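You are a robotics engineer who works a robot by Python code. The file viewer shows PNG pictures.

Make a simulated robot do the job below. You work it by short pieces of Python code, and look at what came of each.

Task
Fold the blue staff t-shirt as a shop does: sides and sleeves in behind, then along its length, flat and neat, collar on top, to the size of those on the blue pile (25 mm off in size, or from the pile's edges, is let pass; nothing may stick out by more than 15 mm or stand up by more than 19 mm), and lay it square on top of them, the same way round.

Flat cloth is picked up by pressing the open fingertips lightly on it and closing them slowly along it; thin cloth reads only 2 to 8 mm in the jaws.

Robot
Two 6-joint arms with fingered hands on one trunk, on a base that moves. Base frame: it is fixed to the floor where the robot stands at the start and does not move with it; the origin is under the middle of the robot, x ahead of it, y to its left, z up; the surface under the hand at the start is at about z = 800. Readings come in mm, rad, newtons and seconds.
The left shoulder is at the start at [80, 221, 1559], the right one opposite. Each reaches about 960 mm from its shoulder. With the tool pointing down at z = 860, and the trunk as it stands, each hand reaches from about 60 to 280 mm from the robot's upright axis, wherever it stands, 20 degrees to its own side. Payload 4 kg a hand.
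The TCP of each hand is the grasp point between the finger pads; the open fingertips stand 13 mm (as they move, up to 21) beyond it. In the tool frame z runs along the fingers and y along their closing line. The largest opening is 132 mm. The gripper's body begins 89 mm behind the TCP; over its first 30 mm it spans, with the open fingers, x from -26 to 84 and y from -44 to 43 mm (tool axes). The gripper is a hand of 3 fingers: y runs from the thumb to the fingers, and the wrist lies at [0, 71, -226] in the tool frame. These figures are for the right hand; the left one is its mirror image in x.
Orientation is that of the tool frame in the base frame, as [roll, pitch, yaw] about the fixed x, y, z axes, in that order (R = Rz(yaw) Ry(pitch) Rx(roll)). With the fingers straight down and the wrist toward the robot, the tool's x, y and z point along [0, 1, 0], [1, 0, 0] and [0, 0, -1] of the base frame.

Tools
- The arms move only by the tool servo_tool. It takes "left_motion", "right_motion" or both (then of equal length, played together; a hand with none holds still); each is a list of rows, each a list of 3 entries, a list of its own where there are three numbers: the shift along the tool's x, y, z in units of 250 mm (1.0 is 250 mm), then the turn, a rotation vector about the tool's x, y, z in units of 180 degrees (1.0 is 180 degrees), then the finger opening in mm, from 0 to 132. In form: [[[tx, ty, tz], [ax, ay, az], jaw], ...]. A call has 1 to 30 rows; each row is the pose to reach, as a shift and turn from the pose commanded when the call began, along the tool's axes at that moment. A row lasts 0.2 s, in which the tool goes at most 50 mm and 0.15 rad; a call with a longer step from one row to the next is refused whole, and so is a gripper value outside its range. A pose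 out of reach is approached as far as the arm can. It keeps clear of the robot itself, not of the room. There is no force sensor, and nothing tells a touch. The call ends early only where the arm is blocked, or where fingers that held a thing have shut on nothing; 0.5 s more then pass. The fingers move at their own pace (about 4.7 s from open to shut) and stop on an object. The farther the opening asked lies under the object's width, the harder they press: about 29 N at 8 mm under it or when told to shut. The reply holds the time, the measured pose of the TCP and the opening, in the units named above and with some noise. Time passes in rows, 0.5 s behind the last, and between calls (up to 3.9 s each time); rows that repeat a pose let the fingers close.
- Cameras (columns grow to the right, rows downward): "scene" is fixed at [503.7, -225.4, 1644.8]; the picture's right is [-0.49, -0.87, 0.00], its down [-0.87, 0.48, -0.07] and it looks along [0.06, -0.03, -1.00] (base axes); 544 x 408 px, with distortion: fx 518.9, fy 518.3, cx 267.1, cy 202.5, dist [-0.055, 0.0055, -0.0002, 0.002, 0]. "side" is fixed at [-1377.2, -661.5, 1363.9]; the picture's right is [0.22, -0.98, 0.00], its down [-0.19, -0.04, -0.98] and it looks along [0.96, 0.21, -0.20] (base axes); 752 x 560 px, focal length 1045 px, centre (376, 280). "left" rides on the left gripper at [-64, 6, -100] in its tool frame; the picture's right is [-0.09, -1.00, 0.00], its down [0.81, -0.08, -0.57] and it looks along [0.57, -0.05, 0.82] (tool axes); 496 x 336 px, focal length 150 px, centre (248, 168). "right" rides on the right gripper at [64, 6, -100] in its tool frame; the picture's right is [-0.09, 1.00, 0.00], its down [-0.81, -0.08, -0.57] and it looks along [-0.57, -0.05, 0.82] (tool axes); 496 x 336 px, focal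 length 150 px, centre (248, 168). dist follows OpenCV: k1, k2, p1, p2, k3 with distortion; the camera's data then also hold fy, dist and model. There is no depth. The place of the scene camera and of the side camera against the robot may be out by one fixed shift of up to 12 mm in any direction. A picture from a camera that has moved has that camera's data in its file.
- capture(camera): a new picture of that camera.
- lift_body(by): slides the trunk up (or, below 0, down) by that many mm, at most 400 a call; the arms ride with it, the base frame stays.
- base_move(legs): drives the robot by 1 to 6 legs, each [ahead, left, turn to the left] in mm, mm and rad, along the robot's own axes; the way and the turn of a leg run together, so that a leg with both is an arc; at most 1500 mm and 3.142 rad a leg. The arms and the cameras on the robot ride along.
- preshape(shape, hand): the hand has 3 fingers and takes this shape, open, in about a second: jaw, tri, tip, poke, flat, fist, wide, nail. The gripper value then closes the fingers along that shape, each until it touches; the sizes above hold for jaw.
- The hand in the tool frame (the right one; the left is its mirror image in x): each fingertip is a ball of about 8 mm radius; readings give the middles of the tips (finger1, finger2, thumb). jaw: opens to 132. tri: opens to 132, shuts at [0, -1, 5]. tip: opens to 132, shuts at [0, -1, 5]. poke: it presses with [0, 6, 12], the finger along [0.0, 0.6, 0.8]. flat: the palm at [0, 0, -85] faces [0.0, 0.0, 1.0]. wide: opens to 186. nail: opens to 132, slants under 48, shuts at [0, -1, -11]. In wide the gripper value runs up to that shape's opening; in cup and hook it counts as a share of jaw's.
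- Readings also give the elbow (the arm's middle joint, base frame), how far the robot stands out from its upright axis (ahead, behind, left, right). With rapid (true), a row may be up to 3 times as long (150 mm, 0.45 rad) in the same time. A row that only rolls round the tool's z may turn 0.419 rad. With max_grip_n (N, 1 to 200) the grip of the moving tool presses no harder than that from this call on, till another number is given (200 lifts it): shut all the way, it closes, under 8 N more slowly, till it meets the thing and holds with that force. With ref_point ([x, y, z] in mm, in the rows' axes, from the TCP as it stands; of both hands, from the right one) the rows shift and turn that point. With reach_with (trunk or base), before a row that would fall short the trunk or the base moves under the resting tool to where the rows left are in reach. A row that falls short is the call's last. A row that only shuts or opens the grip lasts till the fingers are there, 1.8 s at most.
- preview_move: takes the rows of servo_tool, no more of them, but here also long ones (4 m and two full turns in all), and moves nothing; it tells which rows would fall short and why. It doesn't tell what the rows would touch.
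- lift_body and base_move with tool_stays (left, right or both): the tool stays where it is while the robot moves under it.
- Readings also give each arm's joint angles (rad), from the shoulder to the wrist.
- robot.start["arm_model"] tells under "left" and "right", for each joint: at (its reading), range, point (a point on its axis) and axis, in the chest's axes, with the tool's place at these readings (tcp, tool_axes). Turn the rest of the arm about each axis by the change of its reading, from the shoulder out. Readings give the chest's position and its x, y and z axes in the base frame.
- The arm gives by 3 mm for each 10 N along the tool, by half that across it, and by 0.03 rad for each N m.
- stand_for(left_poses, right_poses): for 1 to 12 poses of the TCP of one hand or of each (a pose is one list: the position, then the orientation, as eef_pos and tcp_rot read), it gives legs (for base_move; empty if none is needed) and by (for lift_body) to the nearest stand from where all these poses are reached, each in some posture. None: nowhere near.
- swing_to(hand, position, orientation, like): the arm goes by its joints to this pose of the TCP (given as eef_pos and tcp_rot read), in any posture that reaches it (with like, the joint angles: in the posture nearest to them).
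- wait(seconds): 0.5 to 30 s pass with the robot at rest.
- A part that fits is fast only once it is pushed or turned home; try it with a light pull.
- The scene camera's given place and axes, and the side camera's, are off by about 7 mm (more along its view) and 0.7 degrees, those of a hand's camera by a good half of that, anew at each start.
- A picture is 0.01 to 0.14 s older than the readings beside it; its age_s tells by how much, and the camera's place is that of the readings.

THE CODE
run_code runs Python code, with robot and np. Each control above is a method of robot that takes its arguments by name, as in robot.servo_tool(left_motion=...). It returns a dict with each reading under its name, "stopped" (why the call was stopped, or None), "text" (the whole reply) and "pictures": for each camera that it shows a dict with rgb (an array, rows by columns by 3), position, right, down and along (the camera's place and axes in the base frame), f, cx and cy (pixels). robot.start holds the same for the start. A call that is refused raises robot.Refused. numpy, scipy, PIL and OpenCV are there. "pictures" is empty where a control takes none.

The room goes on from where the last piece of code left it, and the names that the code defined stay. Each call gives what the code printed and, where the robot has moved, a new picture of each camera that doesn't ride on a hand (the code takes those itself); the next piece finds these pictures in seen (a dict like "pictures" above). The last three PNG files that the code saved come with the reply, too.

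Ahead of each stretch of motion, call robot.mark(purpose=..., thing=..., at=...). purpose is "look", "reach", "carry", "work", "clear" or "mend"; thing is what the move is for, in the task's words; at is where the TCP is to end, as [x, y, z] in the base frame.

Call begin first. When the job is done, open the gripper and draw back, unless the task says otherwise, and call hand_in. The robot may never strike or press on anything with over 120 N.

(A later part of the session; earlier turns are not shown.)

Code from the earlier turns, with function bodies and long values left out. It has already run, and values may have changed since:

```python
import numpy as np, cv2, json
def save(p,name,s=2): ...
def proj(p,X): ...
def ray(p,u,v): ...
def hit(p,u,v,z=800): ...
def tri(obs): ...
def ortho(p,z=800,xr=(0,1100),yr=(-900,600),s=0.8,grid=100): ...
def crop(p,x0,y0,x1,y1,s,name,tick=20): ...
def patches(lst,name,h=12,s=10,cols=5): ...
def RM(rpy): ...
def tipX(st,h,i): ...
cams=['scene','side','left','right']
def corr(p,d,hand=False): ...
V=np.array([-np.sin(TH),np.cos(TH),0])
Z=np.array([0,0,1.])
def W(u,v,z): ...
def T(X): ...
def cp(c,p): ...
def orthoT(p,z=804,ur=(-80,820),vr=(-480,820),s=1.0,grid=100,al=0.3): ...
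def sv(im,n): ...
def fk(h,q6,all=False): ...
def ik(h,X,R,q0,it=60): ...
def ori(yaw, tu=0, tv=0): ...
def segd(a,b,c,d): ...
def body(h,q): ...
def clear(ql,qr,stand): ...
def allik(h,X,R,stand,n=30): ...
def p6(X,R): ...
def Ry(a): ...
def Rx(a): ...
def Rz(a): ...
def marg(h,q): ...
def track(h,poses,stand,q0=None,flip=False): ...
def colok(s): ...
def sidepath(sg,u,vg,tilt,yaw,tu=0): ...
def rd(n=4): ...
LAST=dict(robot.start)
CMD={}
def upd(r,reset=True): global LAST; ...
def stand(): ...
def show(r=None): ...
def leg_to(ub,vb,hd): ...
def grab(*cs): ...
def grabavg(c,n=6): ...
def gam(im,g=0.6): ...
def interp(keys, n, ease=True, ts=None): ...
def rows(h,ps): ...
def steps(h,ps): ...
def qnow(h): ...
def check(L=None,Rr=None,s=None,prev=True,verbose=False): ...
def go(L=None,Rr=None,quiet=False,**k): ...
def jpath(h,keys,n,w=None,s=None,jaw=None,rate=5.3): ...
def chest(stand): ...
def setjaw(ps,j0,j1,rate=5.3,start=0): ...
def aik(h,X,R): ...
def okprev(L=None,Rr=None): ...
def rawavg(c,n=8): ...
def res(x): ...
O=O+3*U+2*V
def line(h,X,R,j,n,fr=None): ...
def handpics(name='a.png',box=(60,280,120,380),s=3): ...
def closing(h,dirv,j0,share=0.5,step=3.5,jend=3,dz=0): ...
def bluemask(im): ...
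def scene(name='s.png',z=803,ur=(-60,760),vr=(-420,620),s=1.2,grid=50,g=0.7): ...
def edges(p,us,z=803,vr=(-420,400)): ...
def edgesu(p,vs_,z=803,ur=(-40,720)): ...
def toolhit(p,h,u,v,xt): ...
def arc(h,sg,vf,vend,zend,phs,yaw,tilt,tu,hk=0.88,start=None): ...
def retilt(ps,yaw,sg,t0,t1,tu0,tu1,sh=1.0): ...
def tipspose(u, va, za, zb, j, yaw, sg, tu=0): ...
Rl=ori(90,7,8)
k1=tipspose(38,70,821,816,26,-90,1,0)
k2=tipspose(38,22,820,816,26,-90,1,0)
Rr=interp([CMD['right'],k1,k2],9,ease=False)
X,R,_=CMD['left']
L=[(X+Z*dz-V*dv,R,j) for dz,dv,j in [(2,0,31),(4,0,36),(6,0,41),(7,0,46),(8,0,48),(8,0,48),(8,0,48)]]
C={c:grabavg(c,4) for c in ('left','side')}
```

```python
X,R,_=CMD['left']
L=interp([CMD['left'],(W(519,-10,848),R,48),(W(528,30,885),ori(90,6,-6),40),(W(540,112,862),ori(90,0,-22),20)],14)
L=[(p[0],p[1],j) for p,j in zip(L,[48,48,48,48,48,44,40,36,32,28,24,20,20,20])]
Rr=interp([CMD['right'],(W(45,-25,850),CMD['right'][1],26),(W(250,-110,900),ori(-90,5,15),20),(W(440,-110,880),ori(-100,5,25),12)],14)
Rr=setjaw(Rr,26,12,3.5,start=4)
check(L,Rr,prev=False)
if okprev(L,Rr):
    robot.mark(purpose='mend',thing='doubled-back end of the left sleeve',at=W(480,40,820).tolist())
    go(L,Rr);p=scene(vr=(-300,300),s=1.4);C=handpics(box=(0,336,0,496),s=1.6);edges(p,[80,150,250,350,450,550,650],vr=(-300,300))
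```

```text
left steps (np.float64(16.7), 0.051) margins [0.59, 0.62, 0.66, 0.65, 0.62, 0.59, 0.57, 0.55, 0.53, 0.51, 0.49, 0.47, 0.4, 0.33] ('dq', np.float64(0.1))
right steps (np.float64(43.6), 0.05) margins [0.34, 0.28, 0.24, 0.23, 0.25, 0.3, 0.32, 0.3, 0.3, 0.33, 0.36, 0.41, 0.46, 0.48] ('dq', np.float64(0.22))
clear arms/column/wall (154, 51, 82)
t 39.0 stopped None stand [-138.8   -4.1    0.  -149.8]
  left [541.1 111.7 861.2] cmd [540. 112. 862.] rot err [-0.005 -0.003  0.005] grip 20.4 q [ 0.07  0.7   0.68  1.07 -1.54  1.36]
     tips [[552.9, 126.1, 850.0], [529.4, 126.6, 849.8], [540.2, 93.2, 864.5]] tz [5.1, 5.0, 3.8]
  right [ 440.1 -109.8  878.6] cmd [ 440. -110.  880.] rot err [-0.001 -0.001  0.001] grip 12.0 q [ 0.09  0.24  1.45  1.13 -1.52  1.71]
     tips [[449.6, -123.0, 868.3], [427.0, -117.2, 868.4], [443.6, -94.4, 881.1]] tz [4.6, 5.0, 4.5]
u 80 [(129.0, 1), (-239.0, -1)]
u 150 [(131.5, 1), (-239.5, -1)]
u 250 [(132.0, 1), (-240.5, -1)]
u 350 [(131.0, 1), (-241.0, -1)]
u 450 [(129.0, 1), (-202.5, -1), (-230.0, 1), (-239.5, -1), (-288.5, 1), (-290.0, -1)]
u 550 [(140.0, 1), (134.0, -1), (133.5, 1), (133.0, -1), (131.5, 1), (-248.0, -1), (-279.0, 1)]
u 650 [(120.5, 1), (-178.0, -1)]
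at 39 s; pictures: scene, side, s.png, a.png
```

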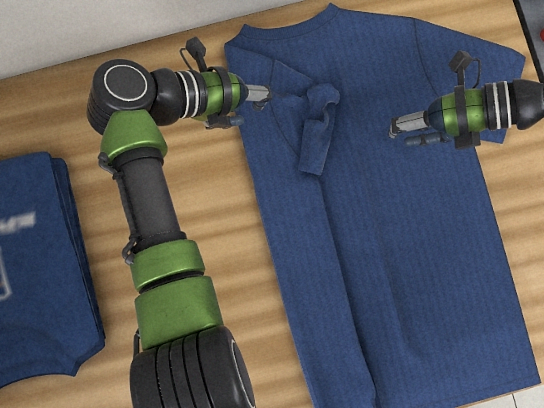

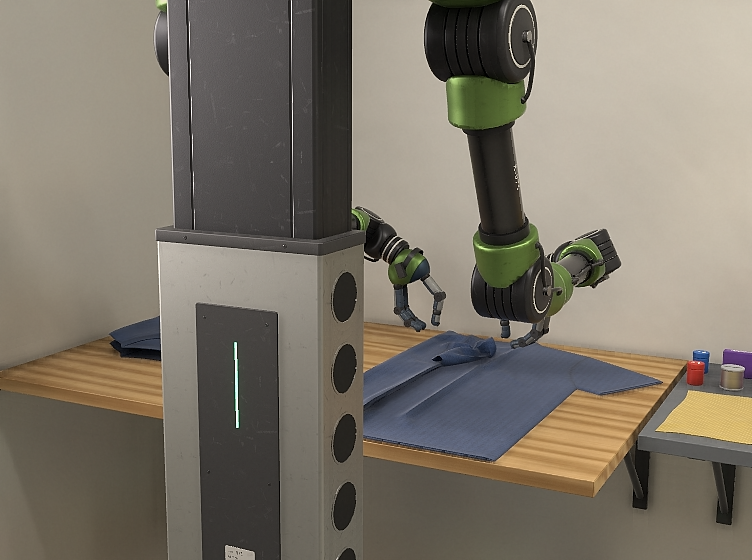

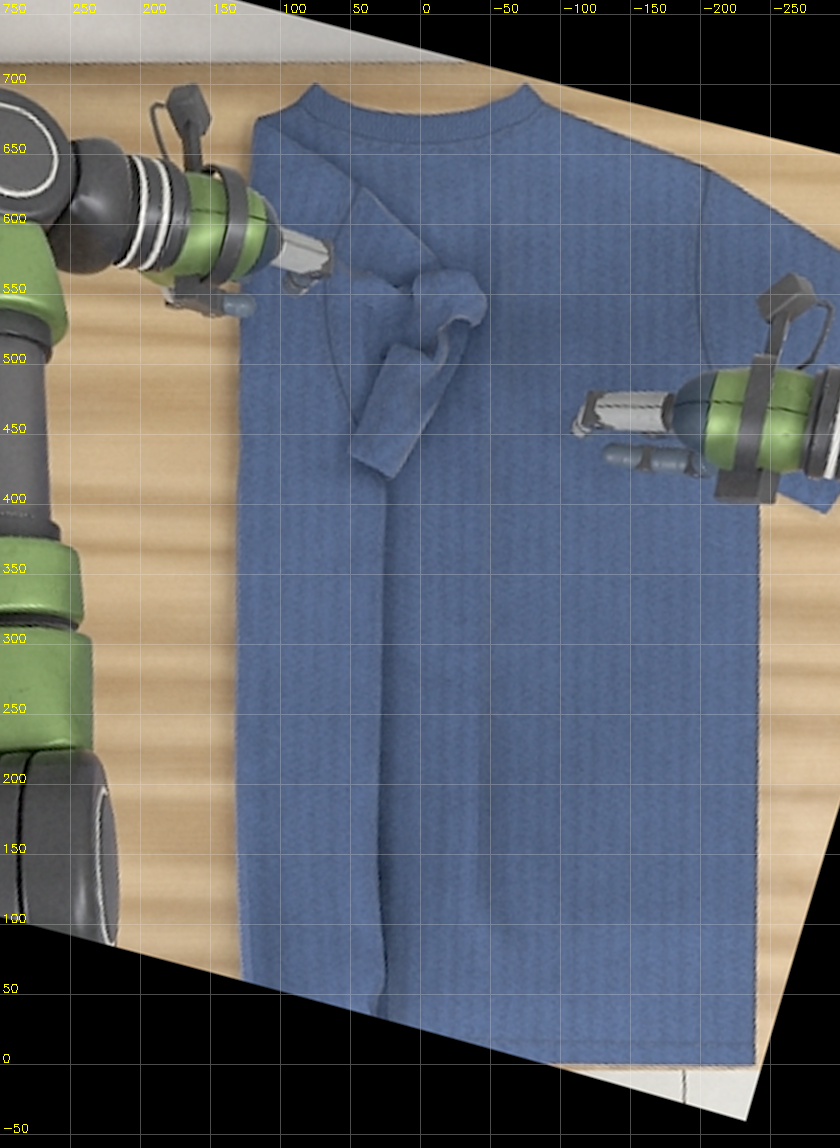

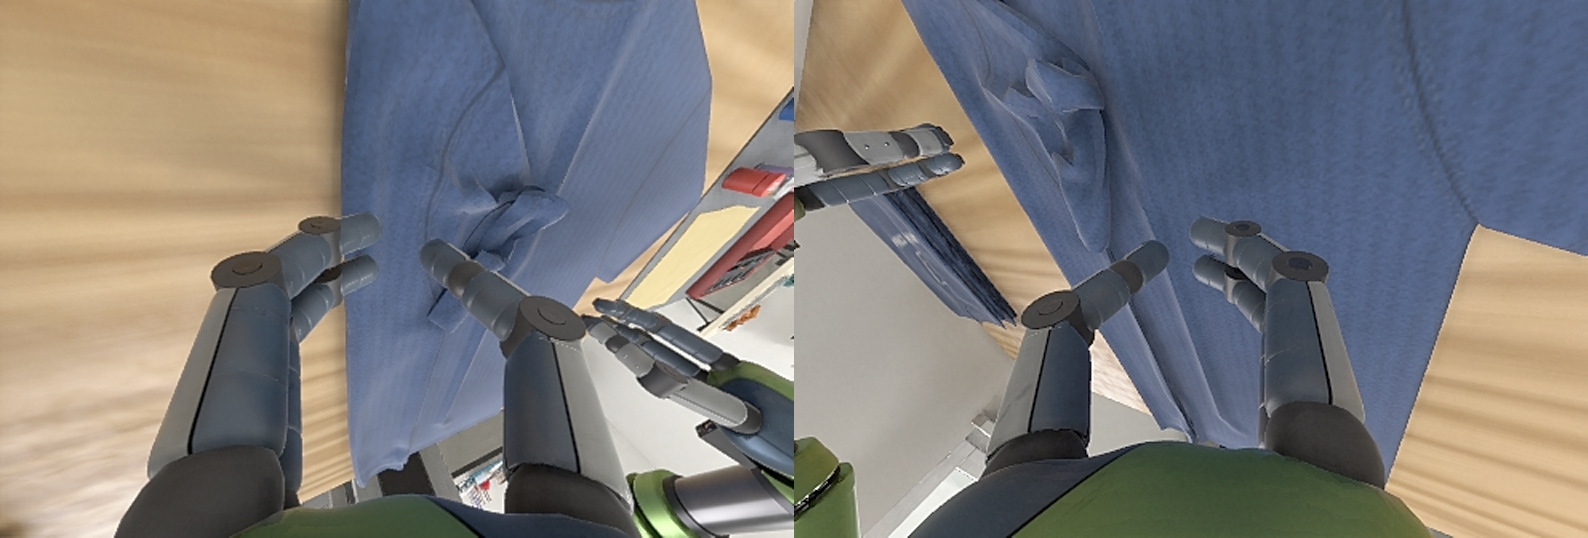

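```python
C={c:grabavg(c,6) for c in cams}
def enh(im,lo=None,hi=None):
    g=im.astype(np.float32);m=bluemask(im)
    a,b=np.percentile(g[m].mean(1),[0.5,99.7]) if m.sum()>100 else (0,255)
    return np.clip((g-a*0.6)/(b*1.25-a*0.6)*255,0,255).astype(np.uint8)
sv(enh(orthoT(C['scene'],z=820,ur=(380,640),vr=(-120,150),s=3.5,grid=20,al=0.08)),'a.png')
crop(dict(rgb=enh(C['right']['rgb'])),90,0,240,180,5,'b.png')
crop(dict(rgb=enh(C['side']['rgb'])),360,320,530,450,6,'c.png')
```

```text
at 39 s; pictures: a.png, b.png, c.png
```

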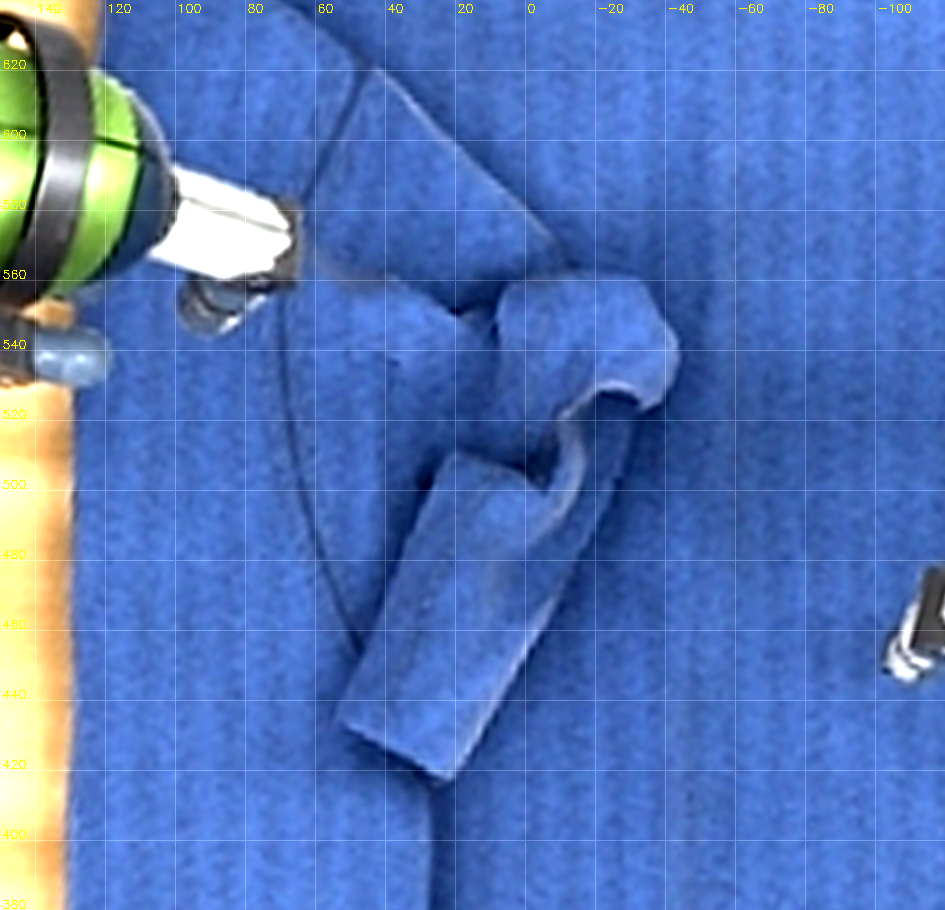

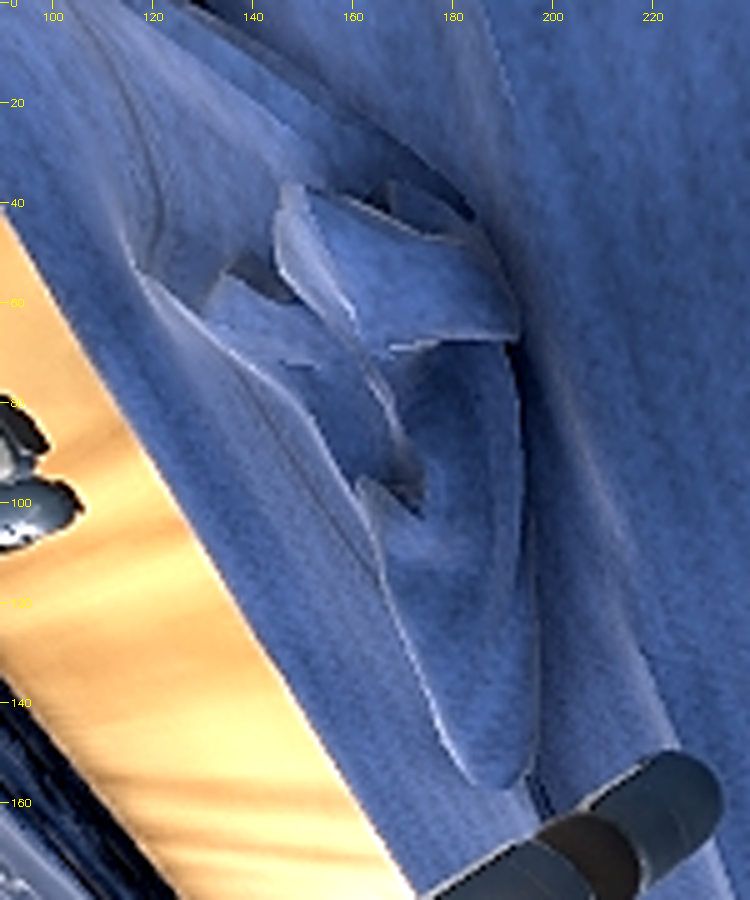

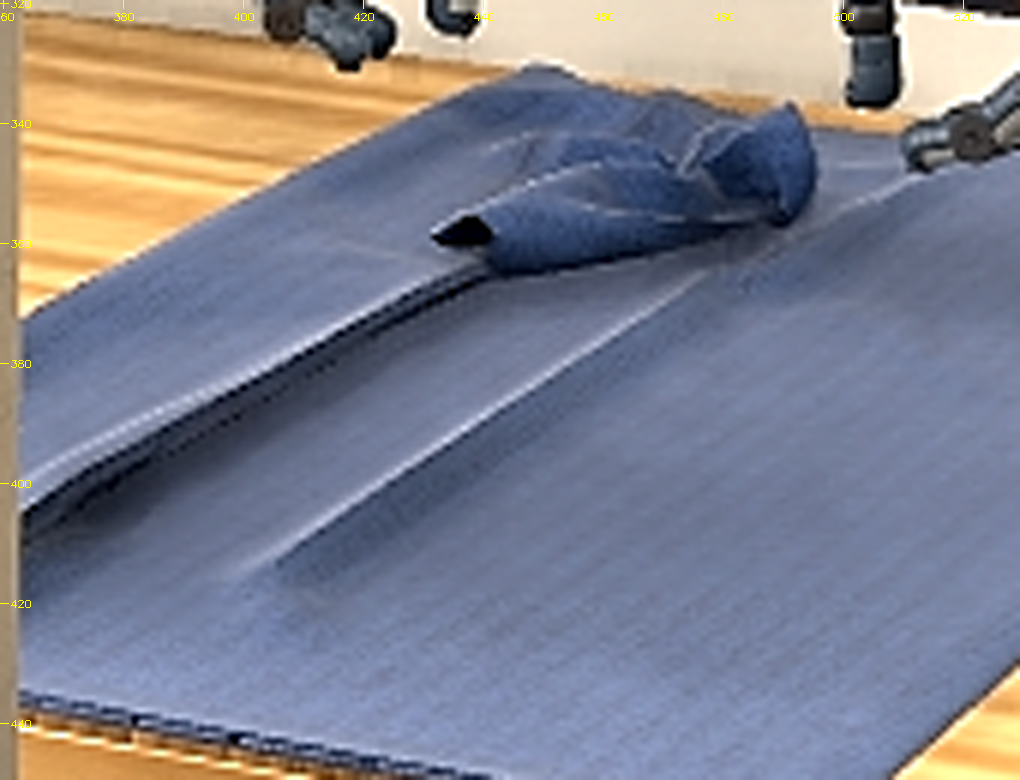

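```python
def fpose(u,v,z,R,j):
    # pose that puts the middle of the two fingertips' centres at (u,v,z)
    return (W(u,v,z)-R@np.array([0,8+j/2,5]),R,float(j))
Rp=ori(90,3,-30);Rs=ori(-102,2,33)
pin=fpose(562,104,812,Rp,10)
s0=fpose(518,42,816,Rs,8)
L=interp([CMD['left'],fpose(562,104,826,Rp,10),pin],6)
L=setjaw(L,20,10,3.5)+[pin]*4
Rr=interp([CMD['right'],fpose(500,0,868,Rs,8),fpose(518,42,842,Rs,8),s0],10)
Rr=setjaw(Rr,12,8,4)
S=[fpose(518-0.22*d,42-d,np.interp(d,[0,30,150],[816,814,813.5]),Rs,8) for d in np.arange(10,151,10)]
check(L+[pin]*len(S),Rr+S,prev=False)
if okprev(L+[pin]*len(S),Rr+S):
    robot.mark(purpose='mend',thing='doubled-back end of the left sleeve',at=S[-1][0].tolist())
    go(L+[pin]*len(S),Rr+S);p=scene(vr=(-300,300),s=1.4);C=handpics(box=(0,336,0,496),s=1.6)
    crop(dict(rgb=enh(grabavg('side',4)['rgb'])),360,320,560,450,5,'c.png')
```

```text
left steps (np.float64(11.6), 0.043) margins None None
right steps (np.float64(28.2), 0.029) margins [0.5, 0.54, 0.58, 0.62, 0.66, 0.7, 0.59, 0.44, 0.33, 0.24, 0.27, 0.31, 0.33, 0.36, 0.39, 0.41, 0.43, 0.45, 0.47, 0.48, 0.5, 0.51, 0.52, 0.53, 0.54] ('dq', np.float64(0.15))
left hand would fall short: row 3, 4, 5, 6, 7, 8, 9, 10, 11, 12, 13, 14, 15, 16, 17, 18, 19, 20, 21, 22, 23, 24, 25 (row 3: the arm is stretched; short by 6.0 mm and 0.017 rad; the last pose is in reach with the trunk moved by -50.0 mm; with reach_with the robot looks for a place from which the rows are in reach)
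left fingertips at the last pose, as now bent (base frame): [[735.0, -315.0, 809.0], [712.0, -310.0, 808.0], [716.0, -343.0, 828.0]]
right fingertips at the last pose, as now bent (base frame): [[606.0, -510.0, 810.0], [585.0, -500.0, 813.0], [607.0, -484.0, 827.0]]
at 39 s; pictures: scene, side
```

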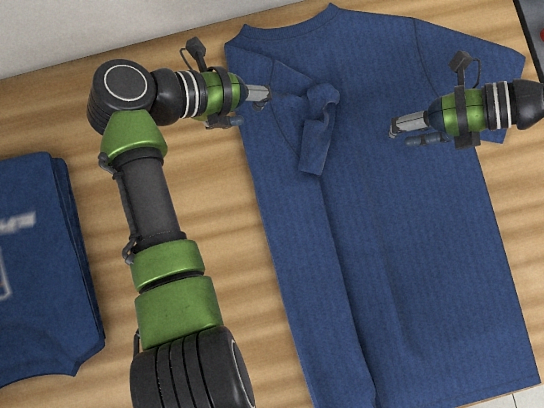

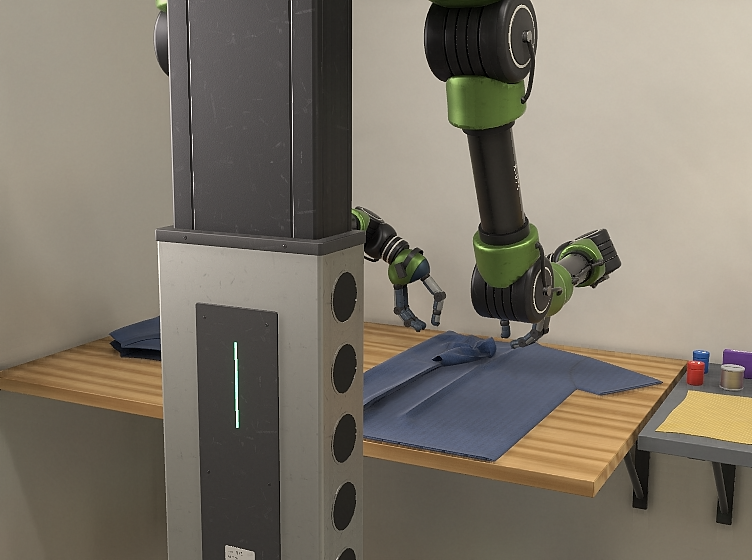

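```python
def orit(yaw,tx=0,ty=0):
    # tx>0: fingers point toward the thumb side (wrist leans to +y, the two fingers are lower)
    return ori(yaw)@Rx(np.radians(tx))@Ry(np.radians(ty))
print(T(O+orit(90,30)[:,2]*100))
Rp=orit(118,30);Rs=orit(-102,33)
pin=fpose(556,104,812,Rp,10)
s0=fpose(516,42,816,Rs,8)
L=interp([CMD['left'],fpose(556,104,826,Rp,10),pin],7)
L=setjaw(L,20,10,3.5)+[pin]*3
Rr=interp([CMD['right'],fpose(500,0,868,Rs,8),fpose(516,42,842,Rs,8),s0],10)
Rr=setjaw(Rr,12,8,4)
S=[fpose(516-0.22*d,42-d,np.interp(d,[0,30,150],[816,814,813.5]),Rs,8) for d in np.arange(10,151,10)]
check(L+[pin]*len(S),Rr+S,prev=False)
def sidepic(n='c.png',box=(360,320,560,450),s=5): crop(dict(rgb=enh(grabavg('side',4)['rgb'])),*box,s,n)
if okprev(L+[pin]*len(S),Rr+S):
    robot.mark(purpose='mend',thing='doubled-back end of the left sleeve',at=S[-1][0].tolist())
    go(L+[pin]*len(S),Rr+S);p=scene(vr=(-300,300),s=1.4);C=handpics(box=(0,336,0,496),s=1.6);sidepic()
```

```text
[-1.08667733e-14 -5.00000000e+01 -8.66025404e+01]
left steps (np.float64(13.8), 0.102) margins [0.36, 0.4, 0.46, 0.5, 0.54, 0.57, 0.5, 0.5, 0.5, 0.5, 0.5, 0.5, 0.5, 0.5, 0.5, 0.5, 0.5, 0.5, 0.5, 0.5, 0.5, 0.5, 0.5, 0.5, 0.5] ('dq', np.float64(0.09))
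right steps (np.float64(27.9), 0.025) margins [0.5, 0.55, 0.6, 0.65, 0.69, 0.74, 0.69, 0.56, 0.47, 0.4, 0.43, 0.45, 0.48, 0.5, 0.52, 0.54, 0.56, 0.57, 0.59, 0.6, 0.61, 0.62, 0.62, 0.6, 0.58] ('dq', np.float64(0.13))
clear arms/column/wall (-8, 129, 81)
t 44.6 stopped None stand [-138.8   -4.1    0.  -149.8]
  left [560.7  96.4 823.2] cmd [560.1  96.3 822.8] rot err [-0.002 -0.007  0.003] grip 9.8 q [ 0.06  0.5   0.85  1.29 -1.09  1.48]
     tips [[568.4, 110.2, 813.0], [545.8, 98.5, 812.5], [566.8, 84.2, 826.3]] tz [4.7, 4.8, 4.1]
  right [ 483.6 -100.7  822.5] cmd [ 484.5 -100.8  824.2] rot err [-0.001 -0.001  0.005] grip 7.4 q [ 0.11  0.4   0.98  1.29 -1.42  1.42]
     tips [[493.8, -110.8, 810.4], [471.1, -104.6, 810.7], [486.8, -87.4, 826.8]] tz [5.9, 6.4, 3.8]
at 45 s; pictures: scene, side, s.png, a.png, c.png
```

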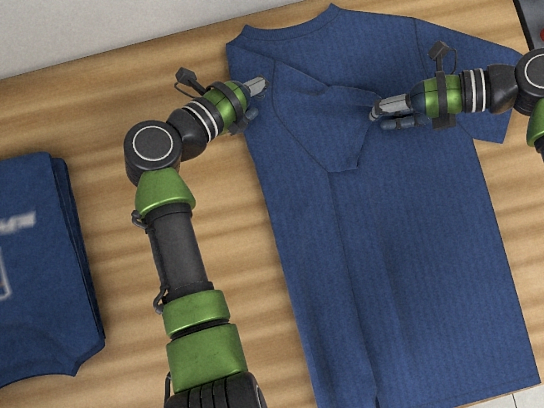

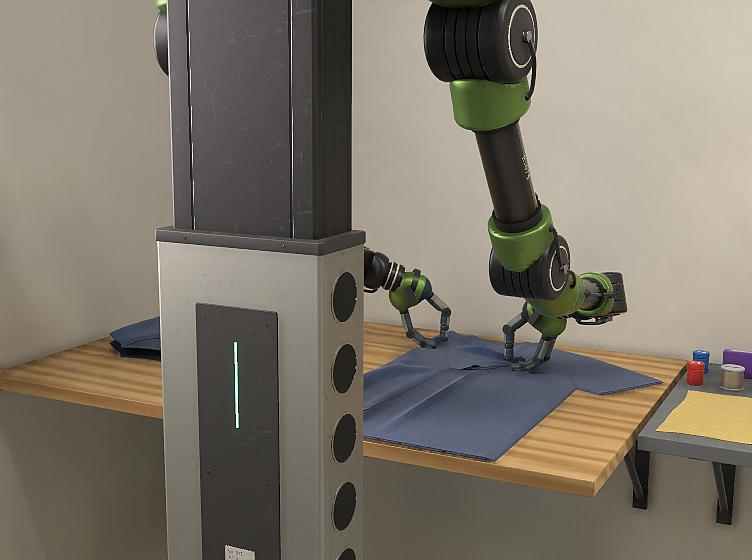

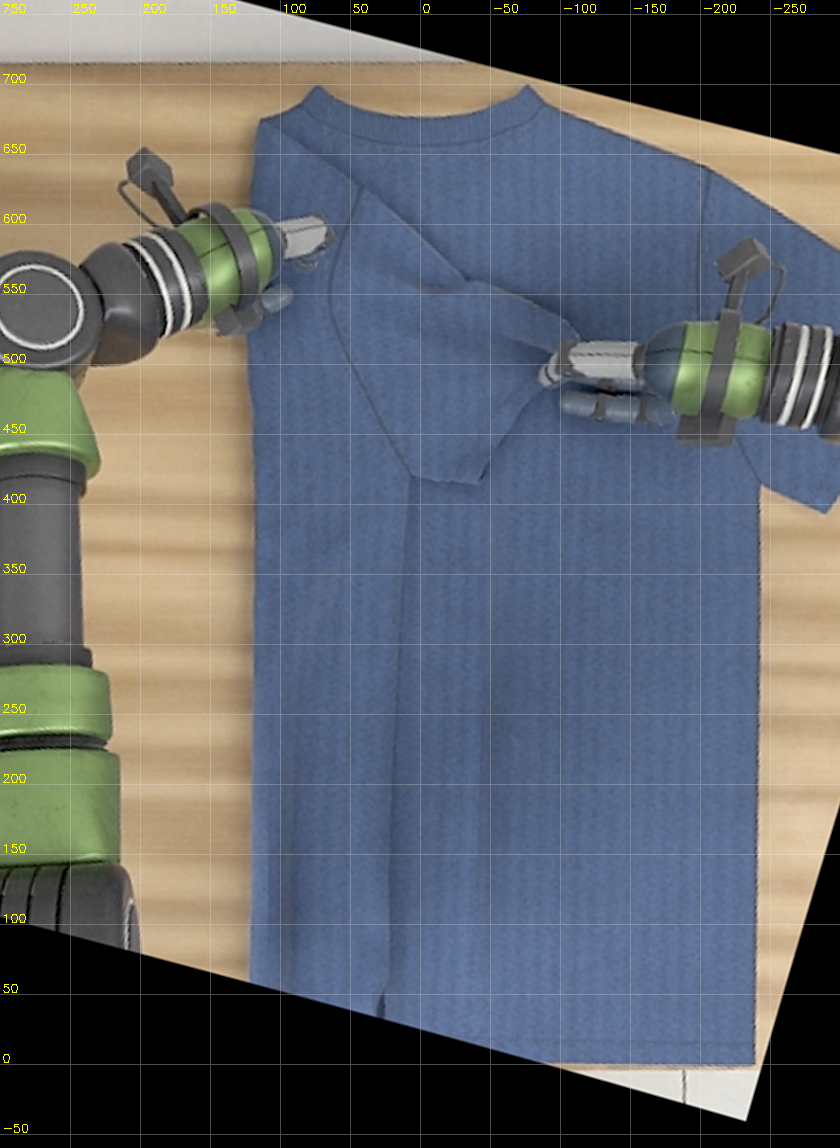

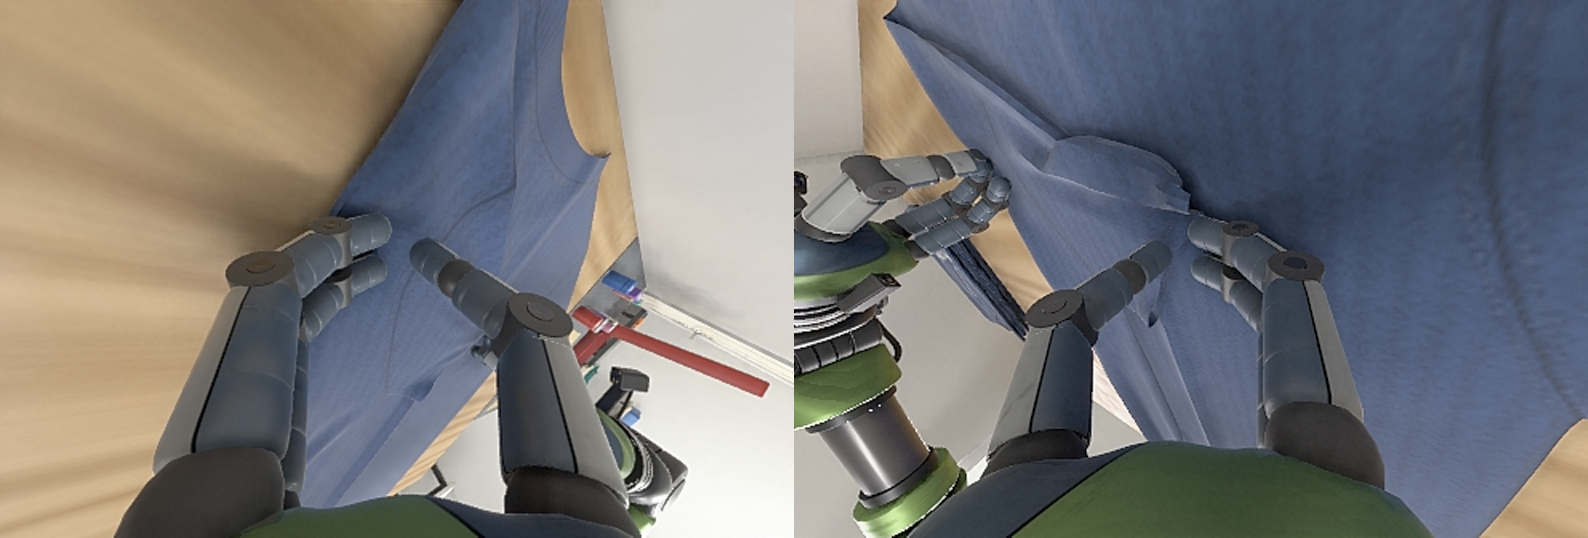

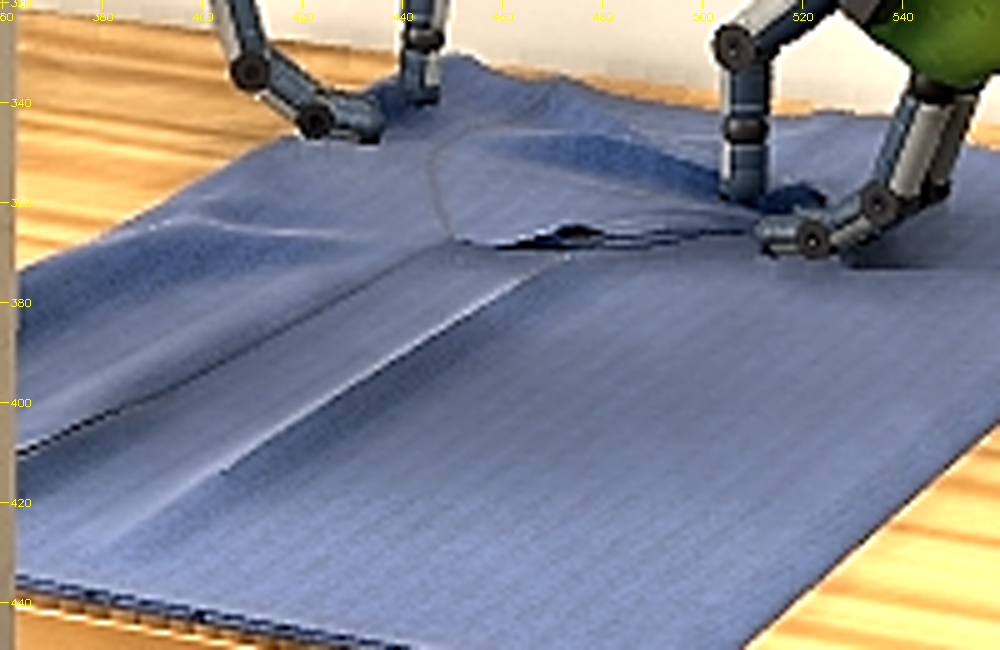

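```python
OP=38.
XR,RR,_=CMD['right'];XL,RL,_=CMD['left']
n=20
Rr=interp([CMD['right'],(XR+Z*22-V*8,RR,8),(W(500,-210,890),orit(-96,15),OP),(W(510,-316,862),ori(-90,0,-1),OP)],13)
Rr=setjaw(Rr+[Rr[-1]]*(n-13),8,OP,5,start=2)
L=interp([CMD['left'],(XL+Z*28,RL,10),(W(330,10,905),orit(105,12),OP),(W(38,-203,862),ori(90,0,1),OP)],n)
L=setjaw(L,10,OP,5,start=3)
check(L,Rr,prev=False)
if okprev(L,Rr):
    robot.mark(purpose='reach',thing='blue staff t-shirt, right sleeve and right hem corner',at=W(510,-316,815).tolist())
    go(L,Rr);p=scene(vr=(-420,300),s=1.4);C=handpics(box=(0,336,0,496),s=1.6);sidepic()
    edges(p,[80,150,250,350,450,550,650],vr=(-420,300))
```

```text
left steps (np.float64(45.6), 0.054) margins [0.58, 0.66, 0.78, 0.76, 0.71, 0.67, 0.64, 0.61, 0.6, 0.57, 0.52, 0.49, 0.46, 0.46, 0.45, 0.37, 0.29, 0.21, 0.16, 0.14] ('dq', np.float64(0.17))
right steps (np.float64(24.0), 0.064) margins [0.57, 0.55, 0.5, 0.45, 0.4, 0.35, 0.31, 0.28, 0.26, 0.24, 0.24, 0.25, 0.26, 0.26, 0.26, 0.26, 0.26, 0.26, 0.26, 0.26] ('dq', np.float64(0.07))
clear arms/column/wall (62, 124, 96)
t 49.9 stopped None stand [-138.8   -4.1    0.  -149.8]
  left [  38.1 -202.2  858.5] cmd [  38. -203.  862.] rot err [ 0.002 -0.002  0.002] grip 37.1 q [-1.3  -0.03  1.87  0.18 -1.18  2.86]
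     tips [[50.5, -175.5, 853.3], [26.4, -174.6, 854.2], [38.3, -230.3, 853.7]] tz [5.6, 4.7, 4.4]
  right [ 509.8 -316.8  860.3] cmd [ 510. -316.  862.] rot err [-0.    -0.     0.002] grip 36.5 q [ 0.27  0.62  0.95  0.66 -1.74  1.36]
     tips [[521.6, -342.9, 854.6], [497.7, -343.8, 854.4], [509.3, -288.9, 855.8]] tz [6.2, 6.4, 4.0]
u 80 [(126.0, 1), (-239.0, -1)]
u 150 [(125.0, 1), (-239.5, -1)]
u 250 [(123.0, 1), (-240.5, -1)]
u 350 [(122.0, 1), (-241.5, -1)]
u 450 [(122.5, 1), (-326.0, -1)]
u 550 [(127.5, 1), (-328.0, -1), (-328.5, 1), (-329.0, -1), (-360.5, 1), (-380.0, -1), (-403.0, 1), (-415.0, -1)]
u 650 [(119.5, 1), (-179.5, -1)]
at 50 s; pictures: scene, side, s.png, a.png, c.png
```

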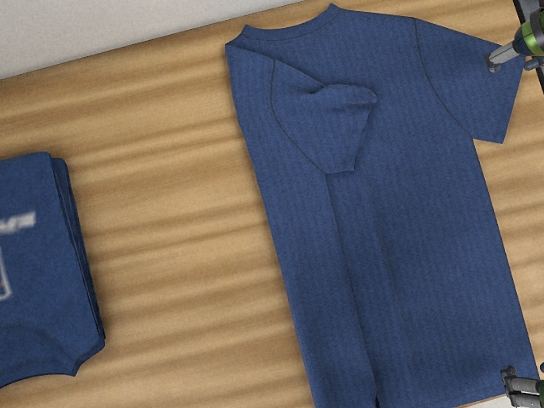

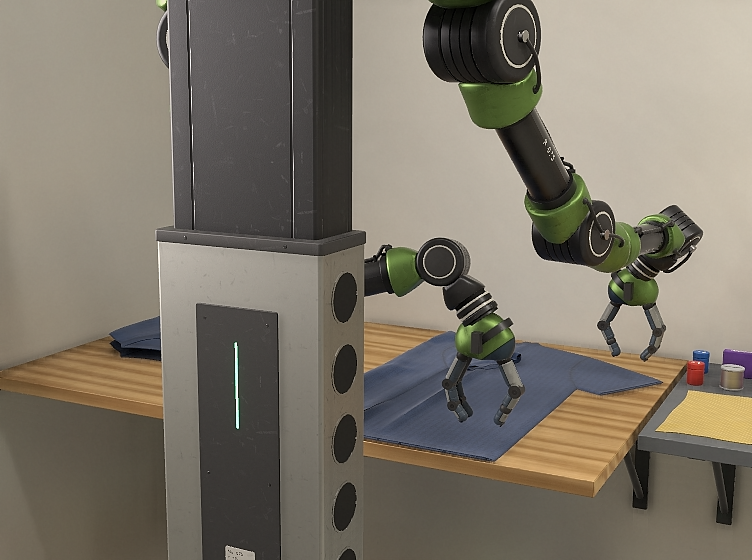

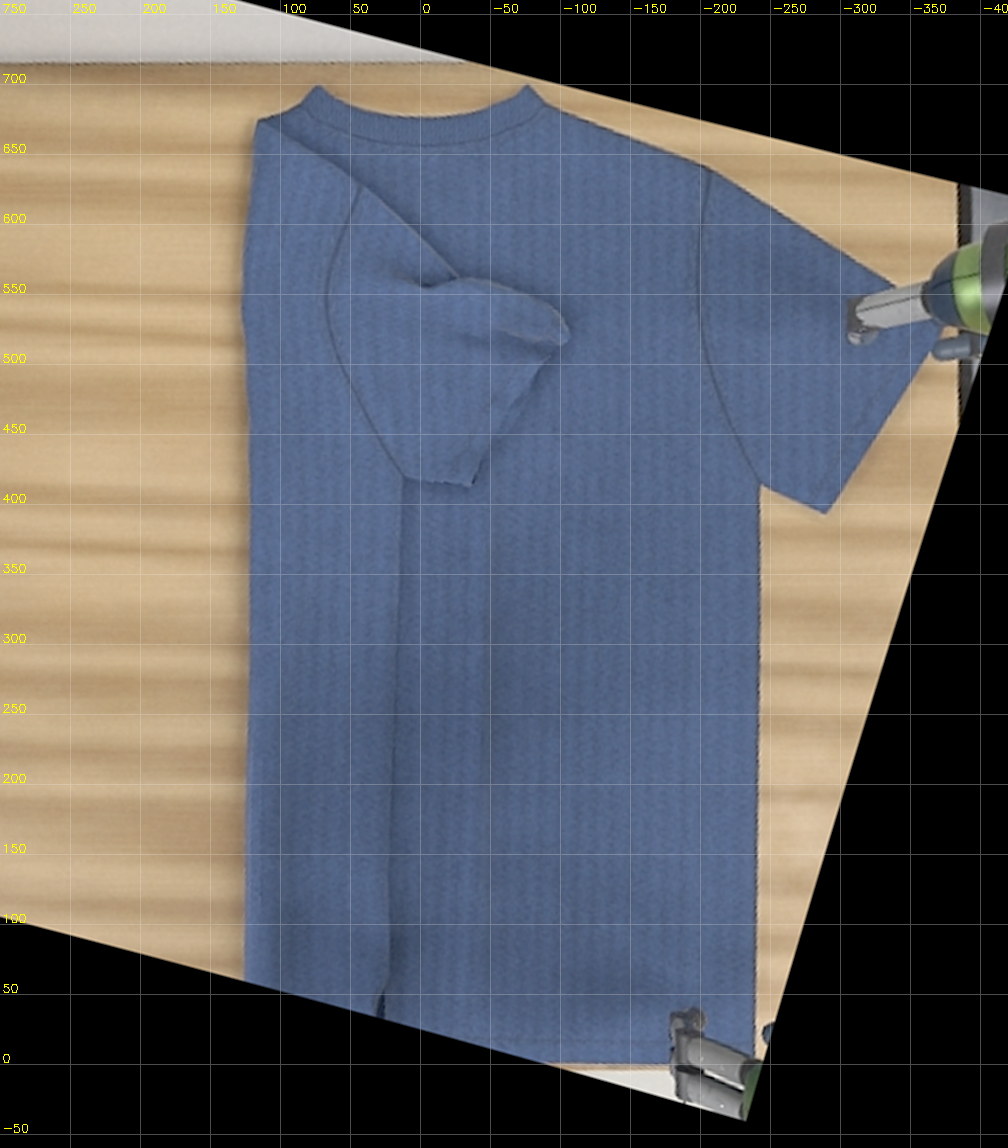

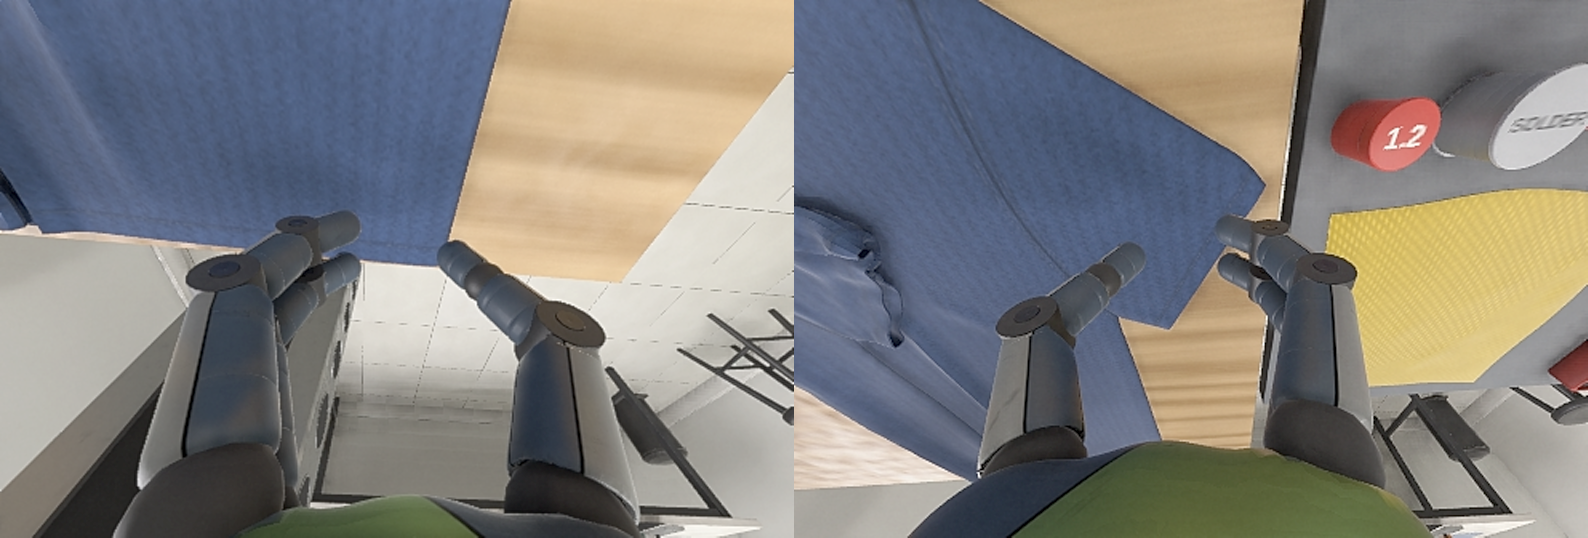

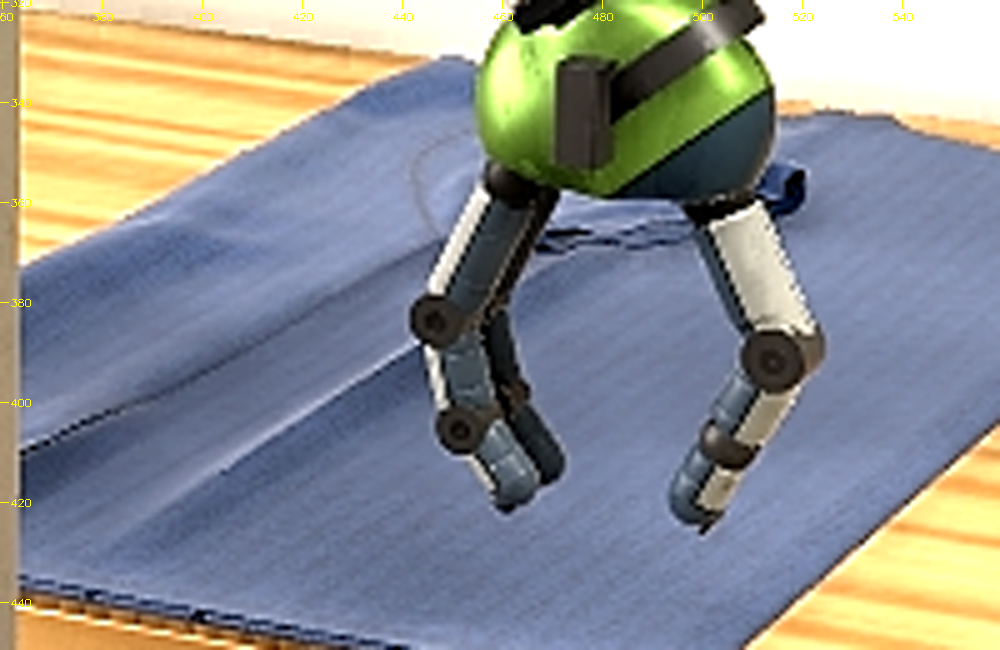

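```python
fr=[.3,.6,.8,.91,.97,1]
L=line('left',W(38,-203.5,815.5),ori(90,0,1),OP,6,fr);Rr=line('right',W(508,-316,814.2),ori(-90,0,-2),OP,6,fr)
check(L,Rr,prev=False)
if okprev(L,Rr):
    go(L,Rr);C=handpics()
```

```text
left steps (np.float64(14.0), 0.0) margins [0.15, 0.16, 0.16, 0.16, 0.17, 0.17] ('dq', np.float64(0.04))
right steps (np.float64(14.4), 0.005) margins [0.29, 0.33, 0.36, 0.37, 0.38, 0.39] ('dq', np.float64(0.05))
clear arms/column/wall (71, 127, 113)
t 51.7 stopped None stand [-138.8   -4.1    0.  -149.6]
  left [  38.2 -202.4  815.6] cmd [  38.  -203.5  815.5] rot err [ 0.002 -0.004  0.002] grip 38.4 q [-1.3  -0.04  1.75  0.19 -1.05  2.83]
     tips [[50.6, -175.8, 810.5], [26.5, -174.9, 811.3], [38.4, -230.6, 810.8]] tz [5.6, 4.7, 4.4]
  right [ 507.8 -315.   816.4] cmd [ 508.  -316.   814.2] rot err [0.005 0.002 0.   ] grip 37.7 q [ 0.27  0.65  0.78  0.64 -1.61  1.27]
     tips [[519.7, -342.3, 813.1], [495.8, -342.2, 810.8], [508.5, -287.3, 811.7]] tz [4.1, 6.4, 3.9]
at 52 s; pictures: scene, side, a.png
```

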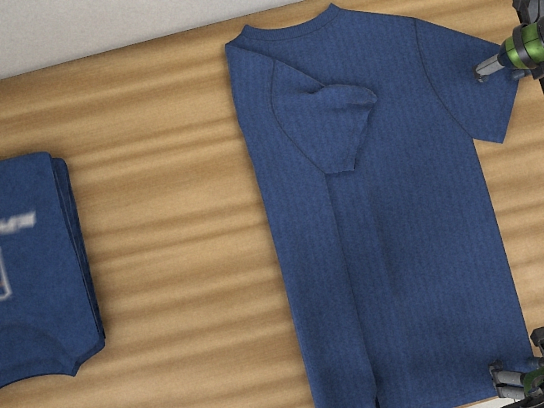

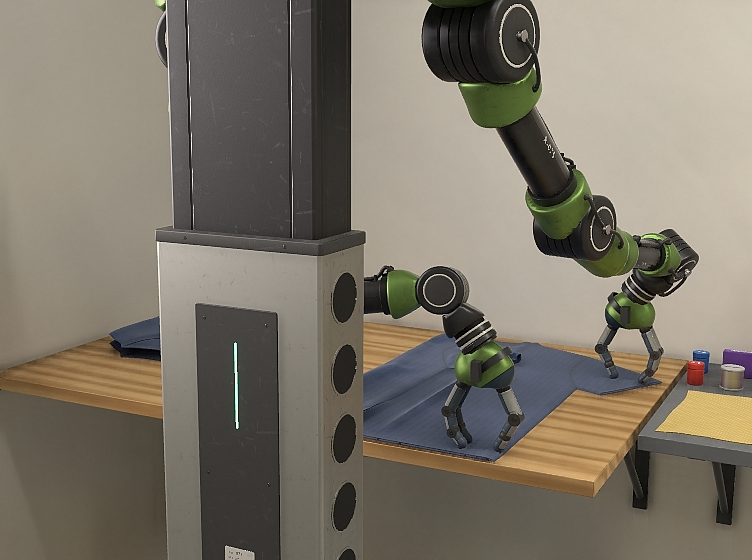

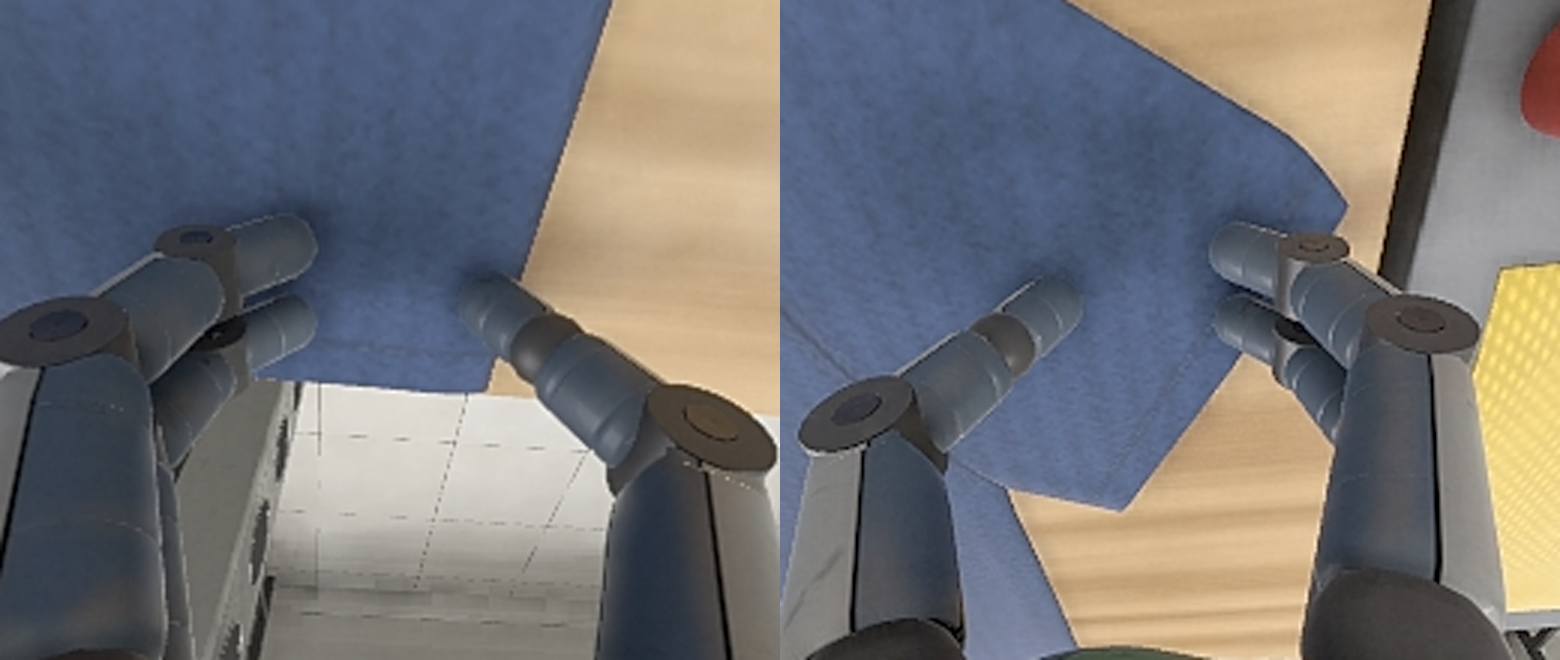

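```python
go(closing('left',V,OP,share=0.43,step=3.45),closing('right',V,OP,share=0.45,step=3.45));C=handpics()
p=scene(vr=(-420,300),s=1.4);sidepic();edges(p,[80,150,250,350,450,550,650],vr=(-420,300))
```

```text
t 54.7 stopped None stand [-138.8   -4.1    0.  -149.7]
  left [  38.2 -187.9  813.4] cmd [  38.  -188.5  815.5] rot err [-0.    -0.002  0.002] grip 8.8 q [-1.29 -0.08  1.78  0.2  -1.05  2.82]
     tips [[49.4, -181.3, 810.9], [26.0, -182.0, 810.0], [38.0, -194.2, 813.7]] tz [2.6, 3.5, -0.4]
  right [ 507.5 -300.4  813.3] cmd [ 508.  -300.3  814.2] rot err [ 0.001 -0.     0.   ] grip 8.5 q [ 0.24  0.63  0.81  0.64 -1.61  1.3 ]
     tips [[519.7, -307.0, 811.7], [495.7, -305.7, 811.9], [507.3, -296.8, 814.6]] tz [1.8, 1.6, -1.4]
u 80 [(126.0, 1), (-216.5, -1)]
u 150 [(125.5, 1), (-228.5, -1)]
u 250 [(123.0, 1), (-241.5, -1)]
u 350 [(122.0, 1), (-248.5, -1)]
u 450 [(122.0, 1), (-316.5, -1)]
u 550 [(126.0, 1), (-322.5, -1), (-413.0, 1), (-414.5, -1)]
u 650 [(117.5, 1), (-180.0, -1)]
at 55 s; pictures: scene, side, a.png, s.png, c.png
```

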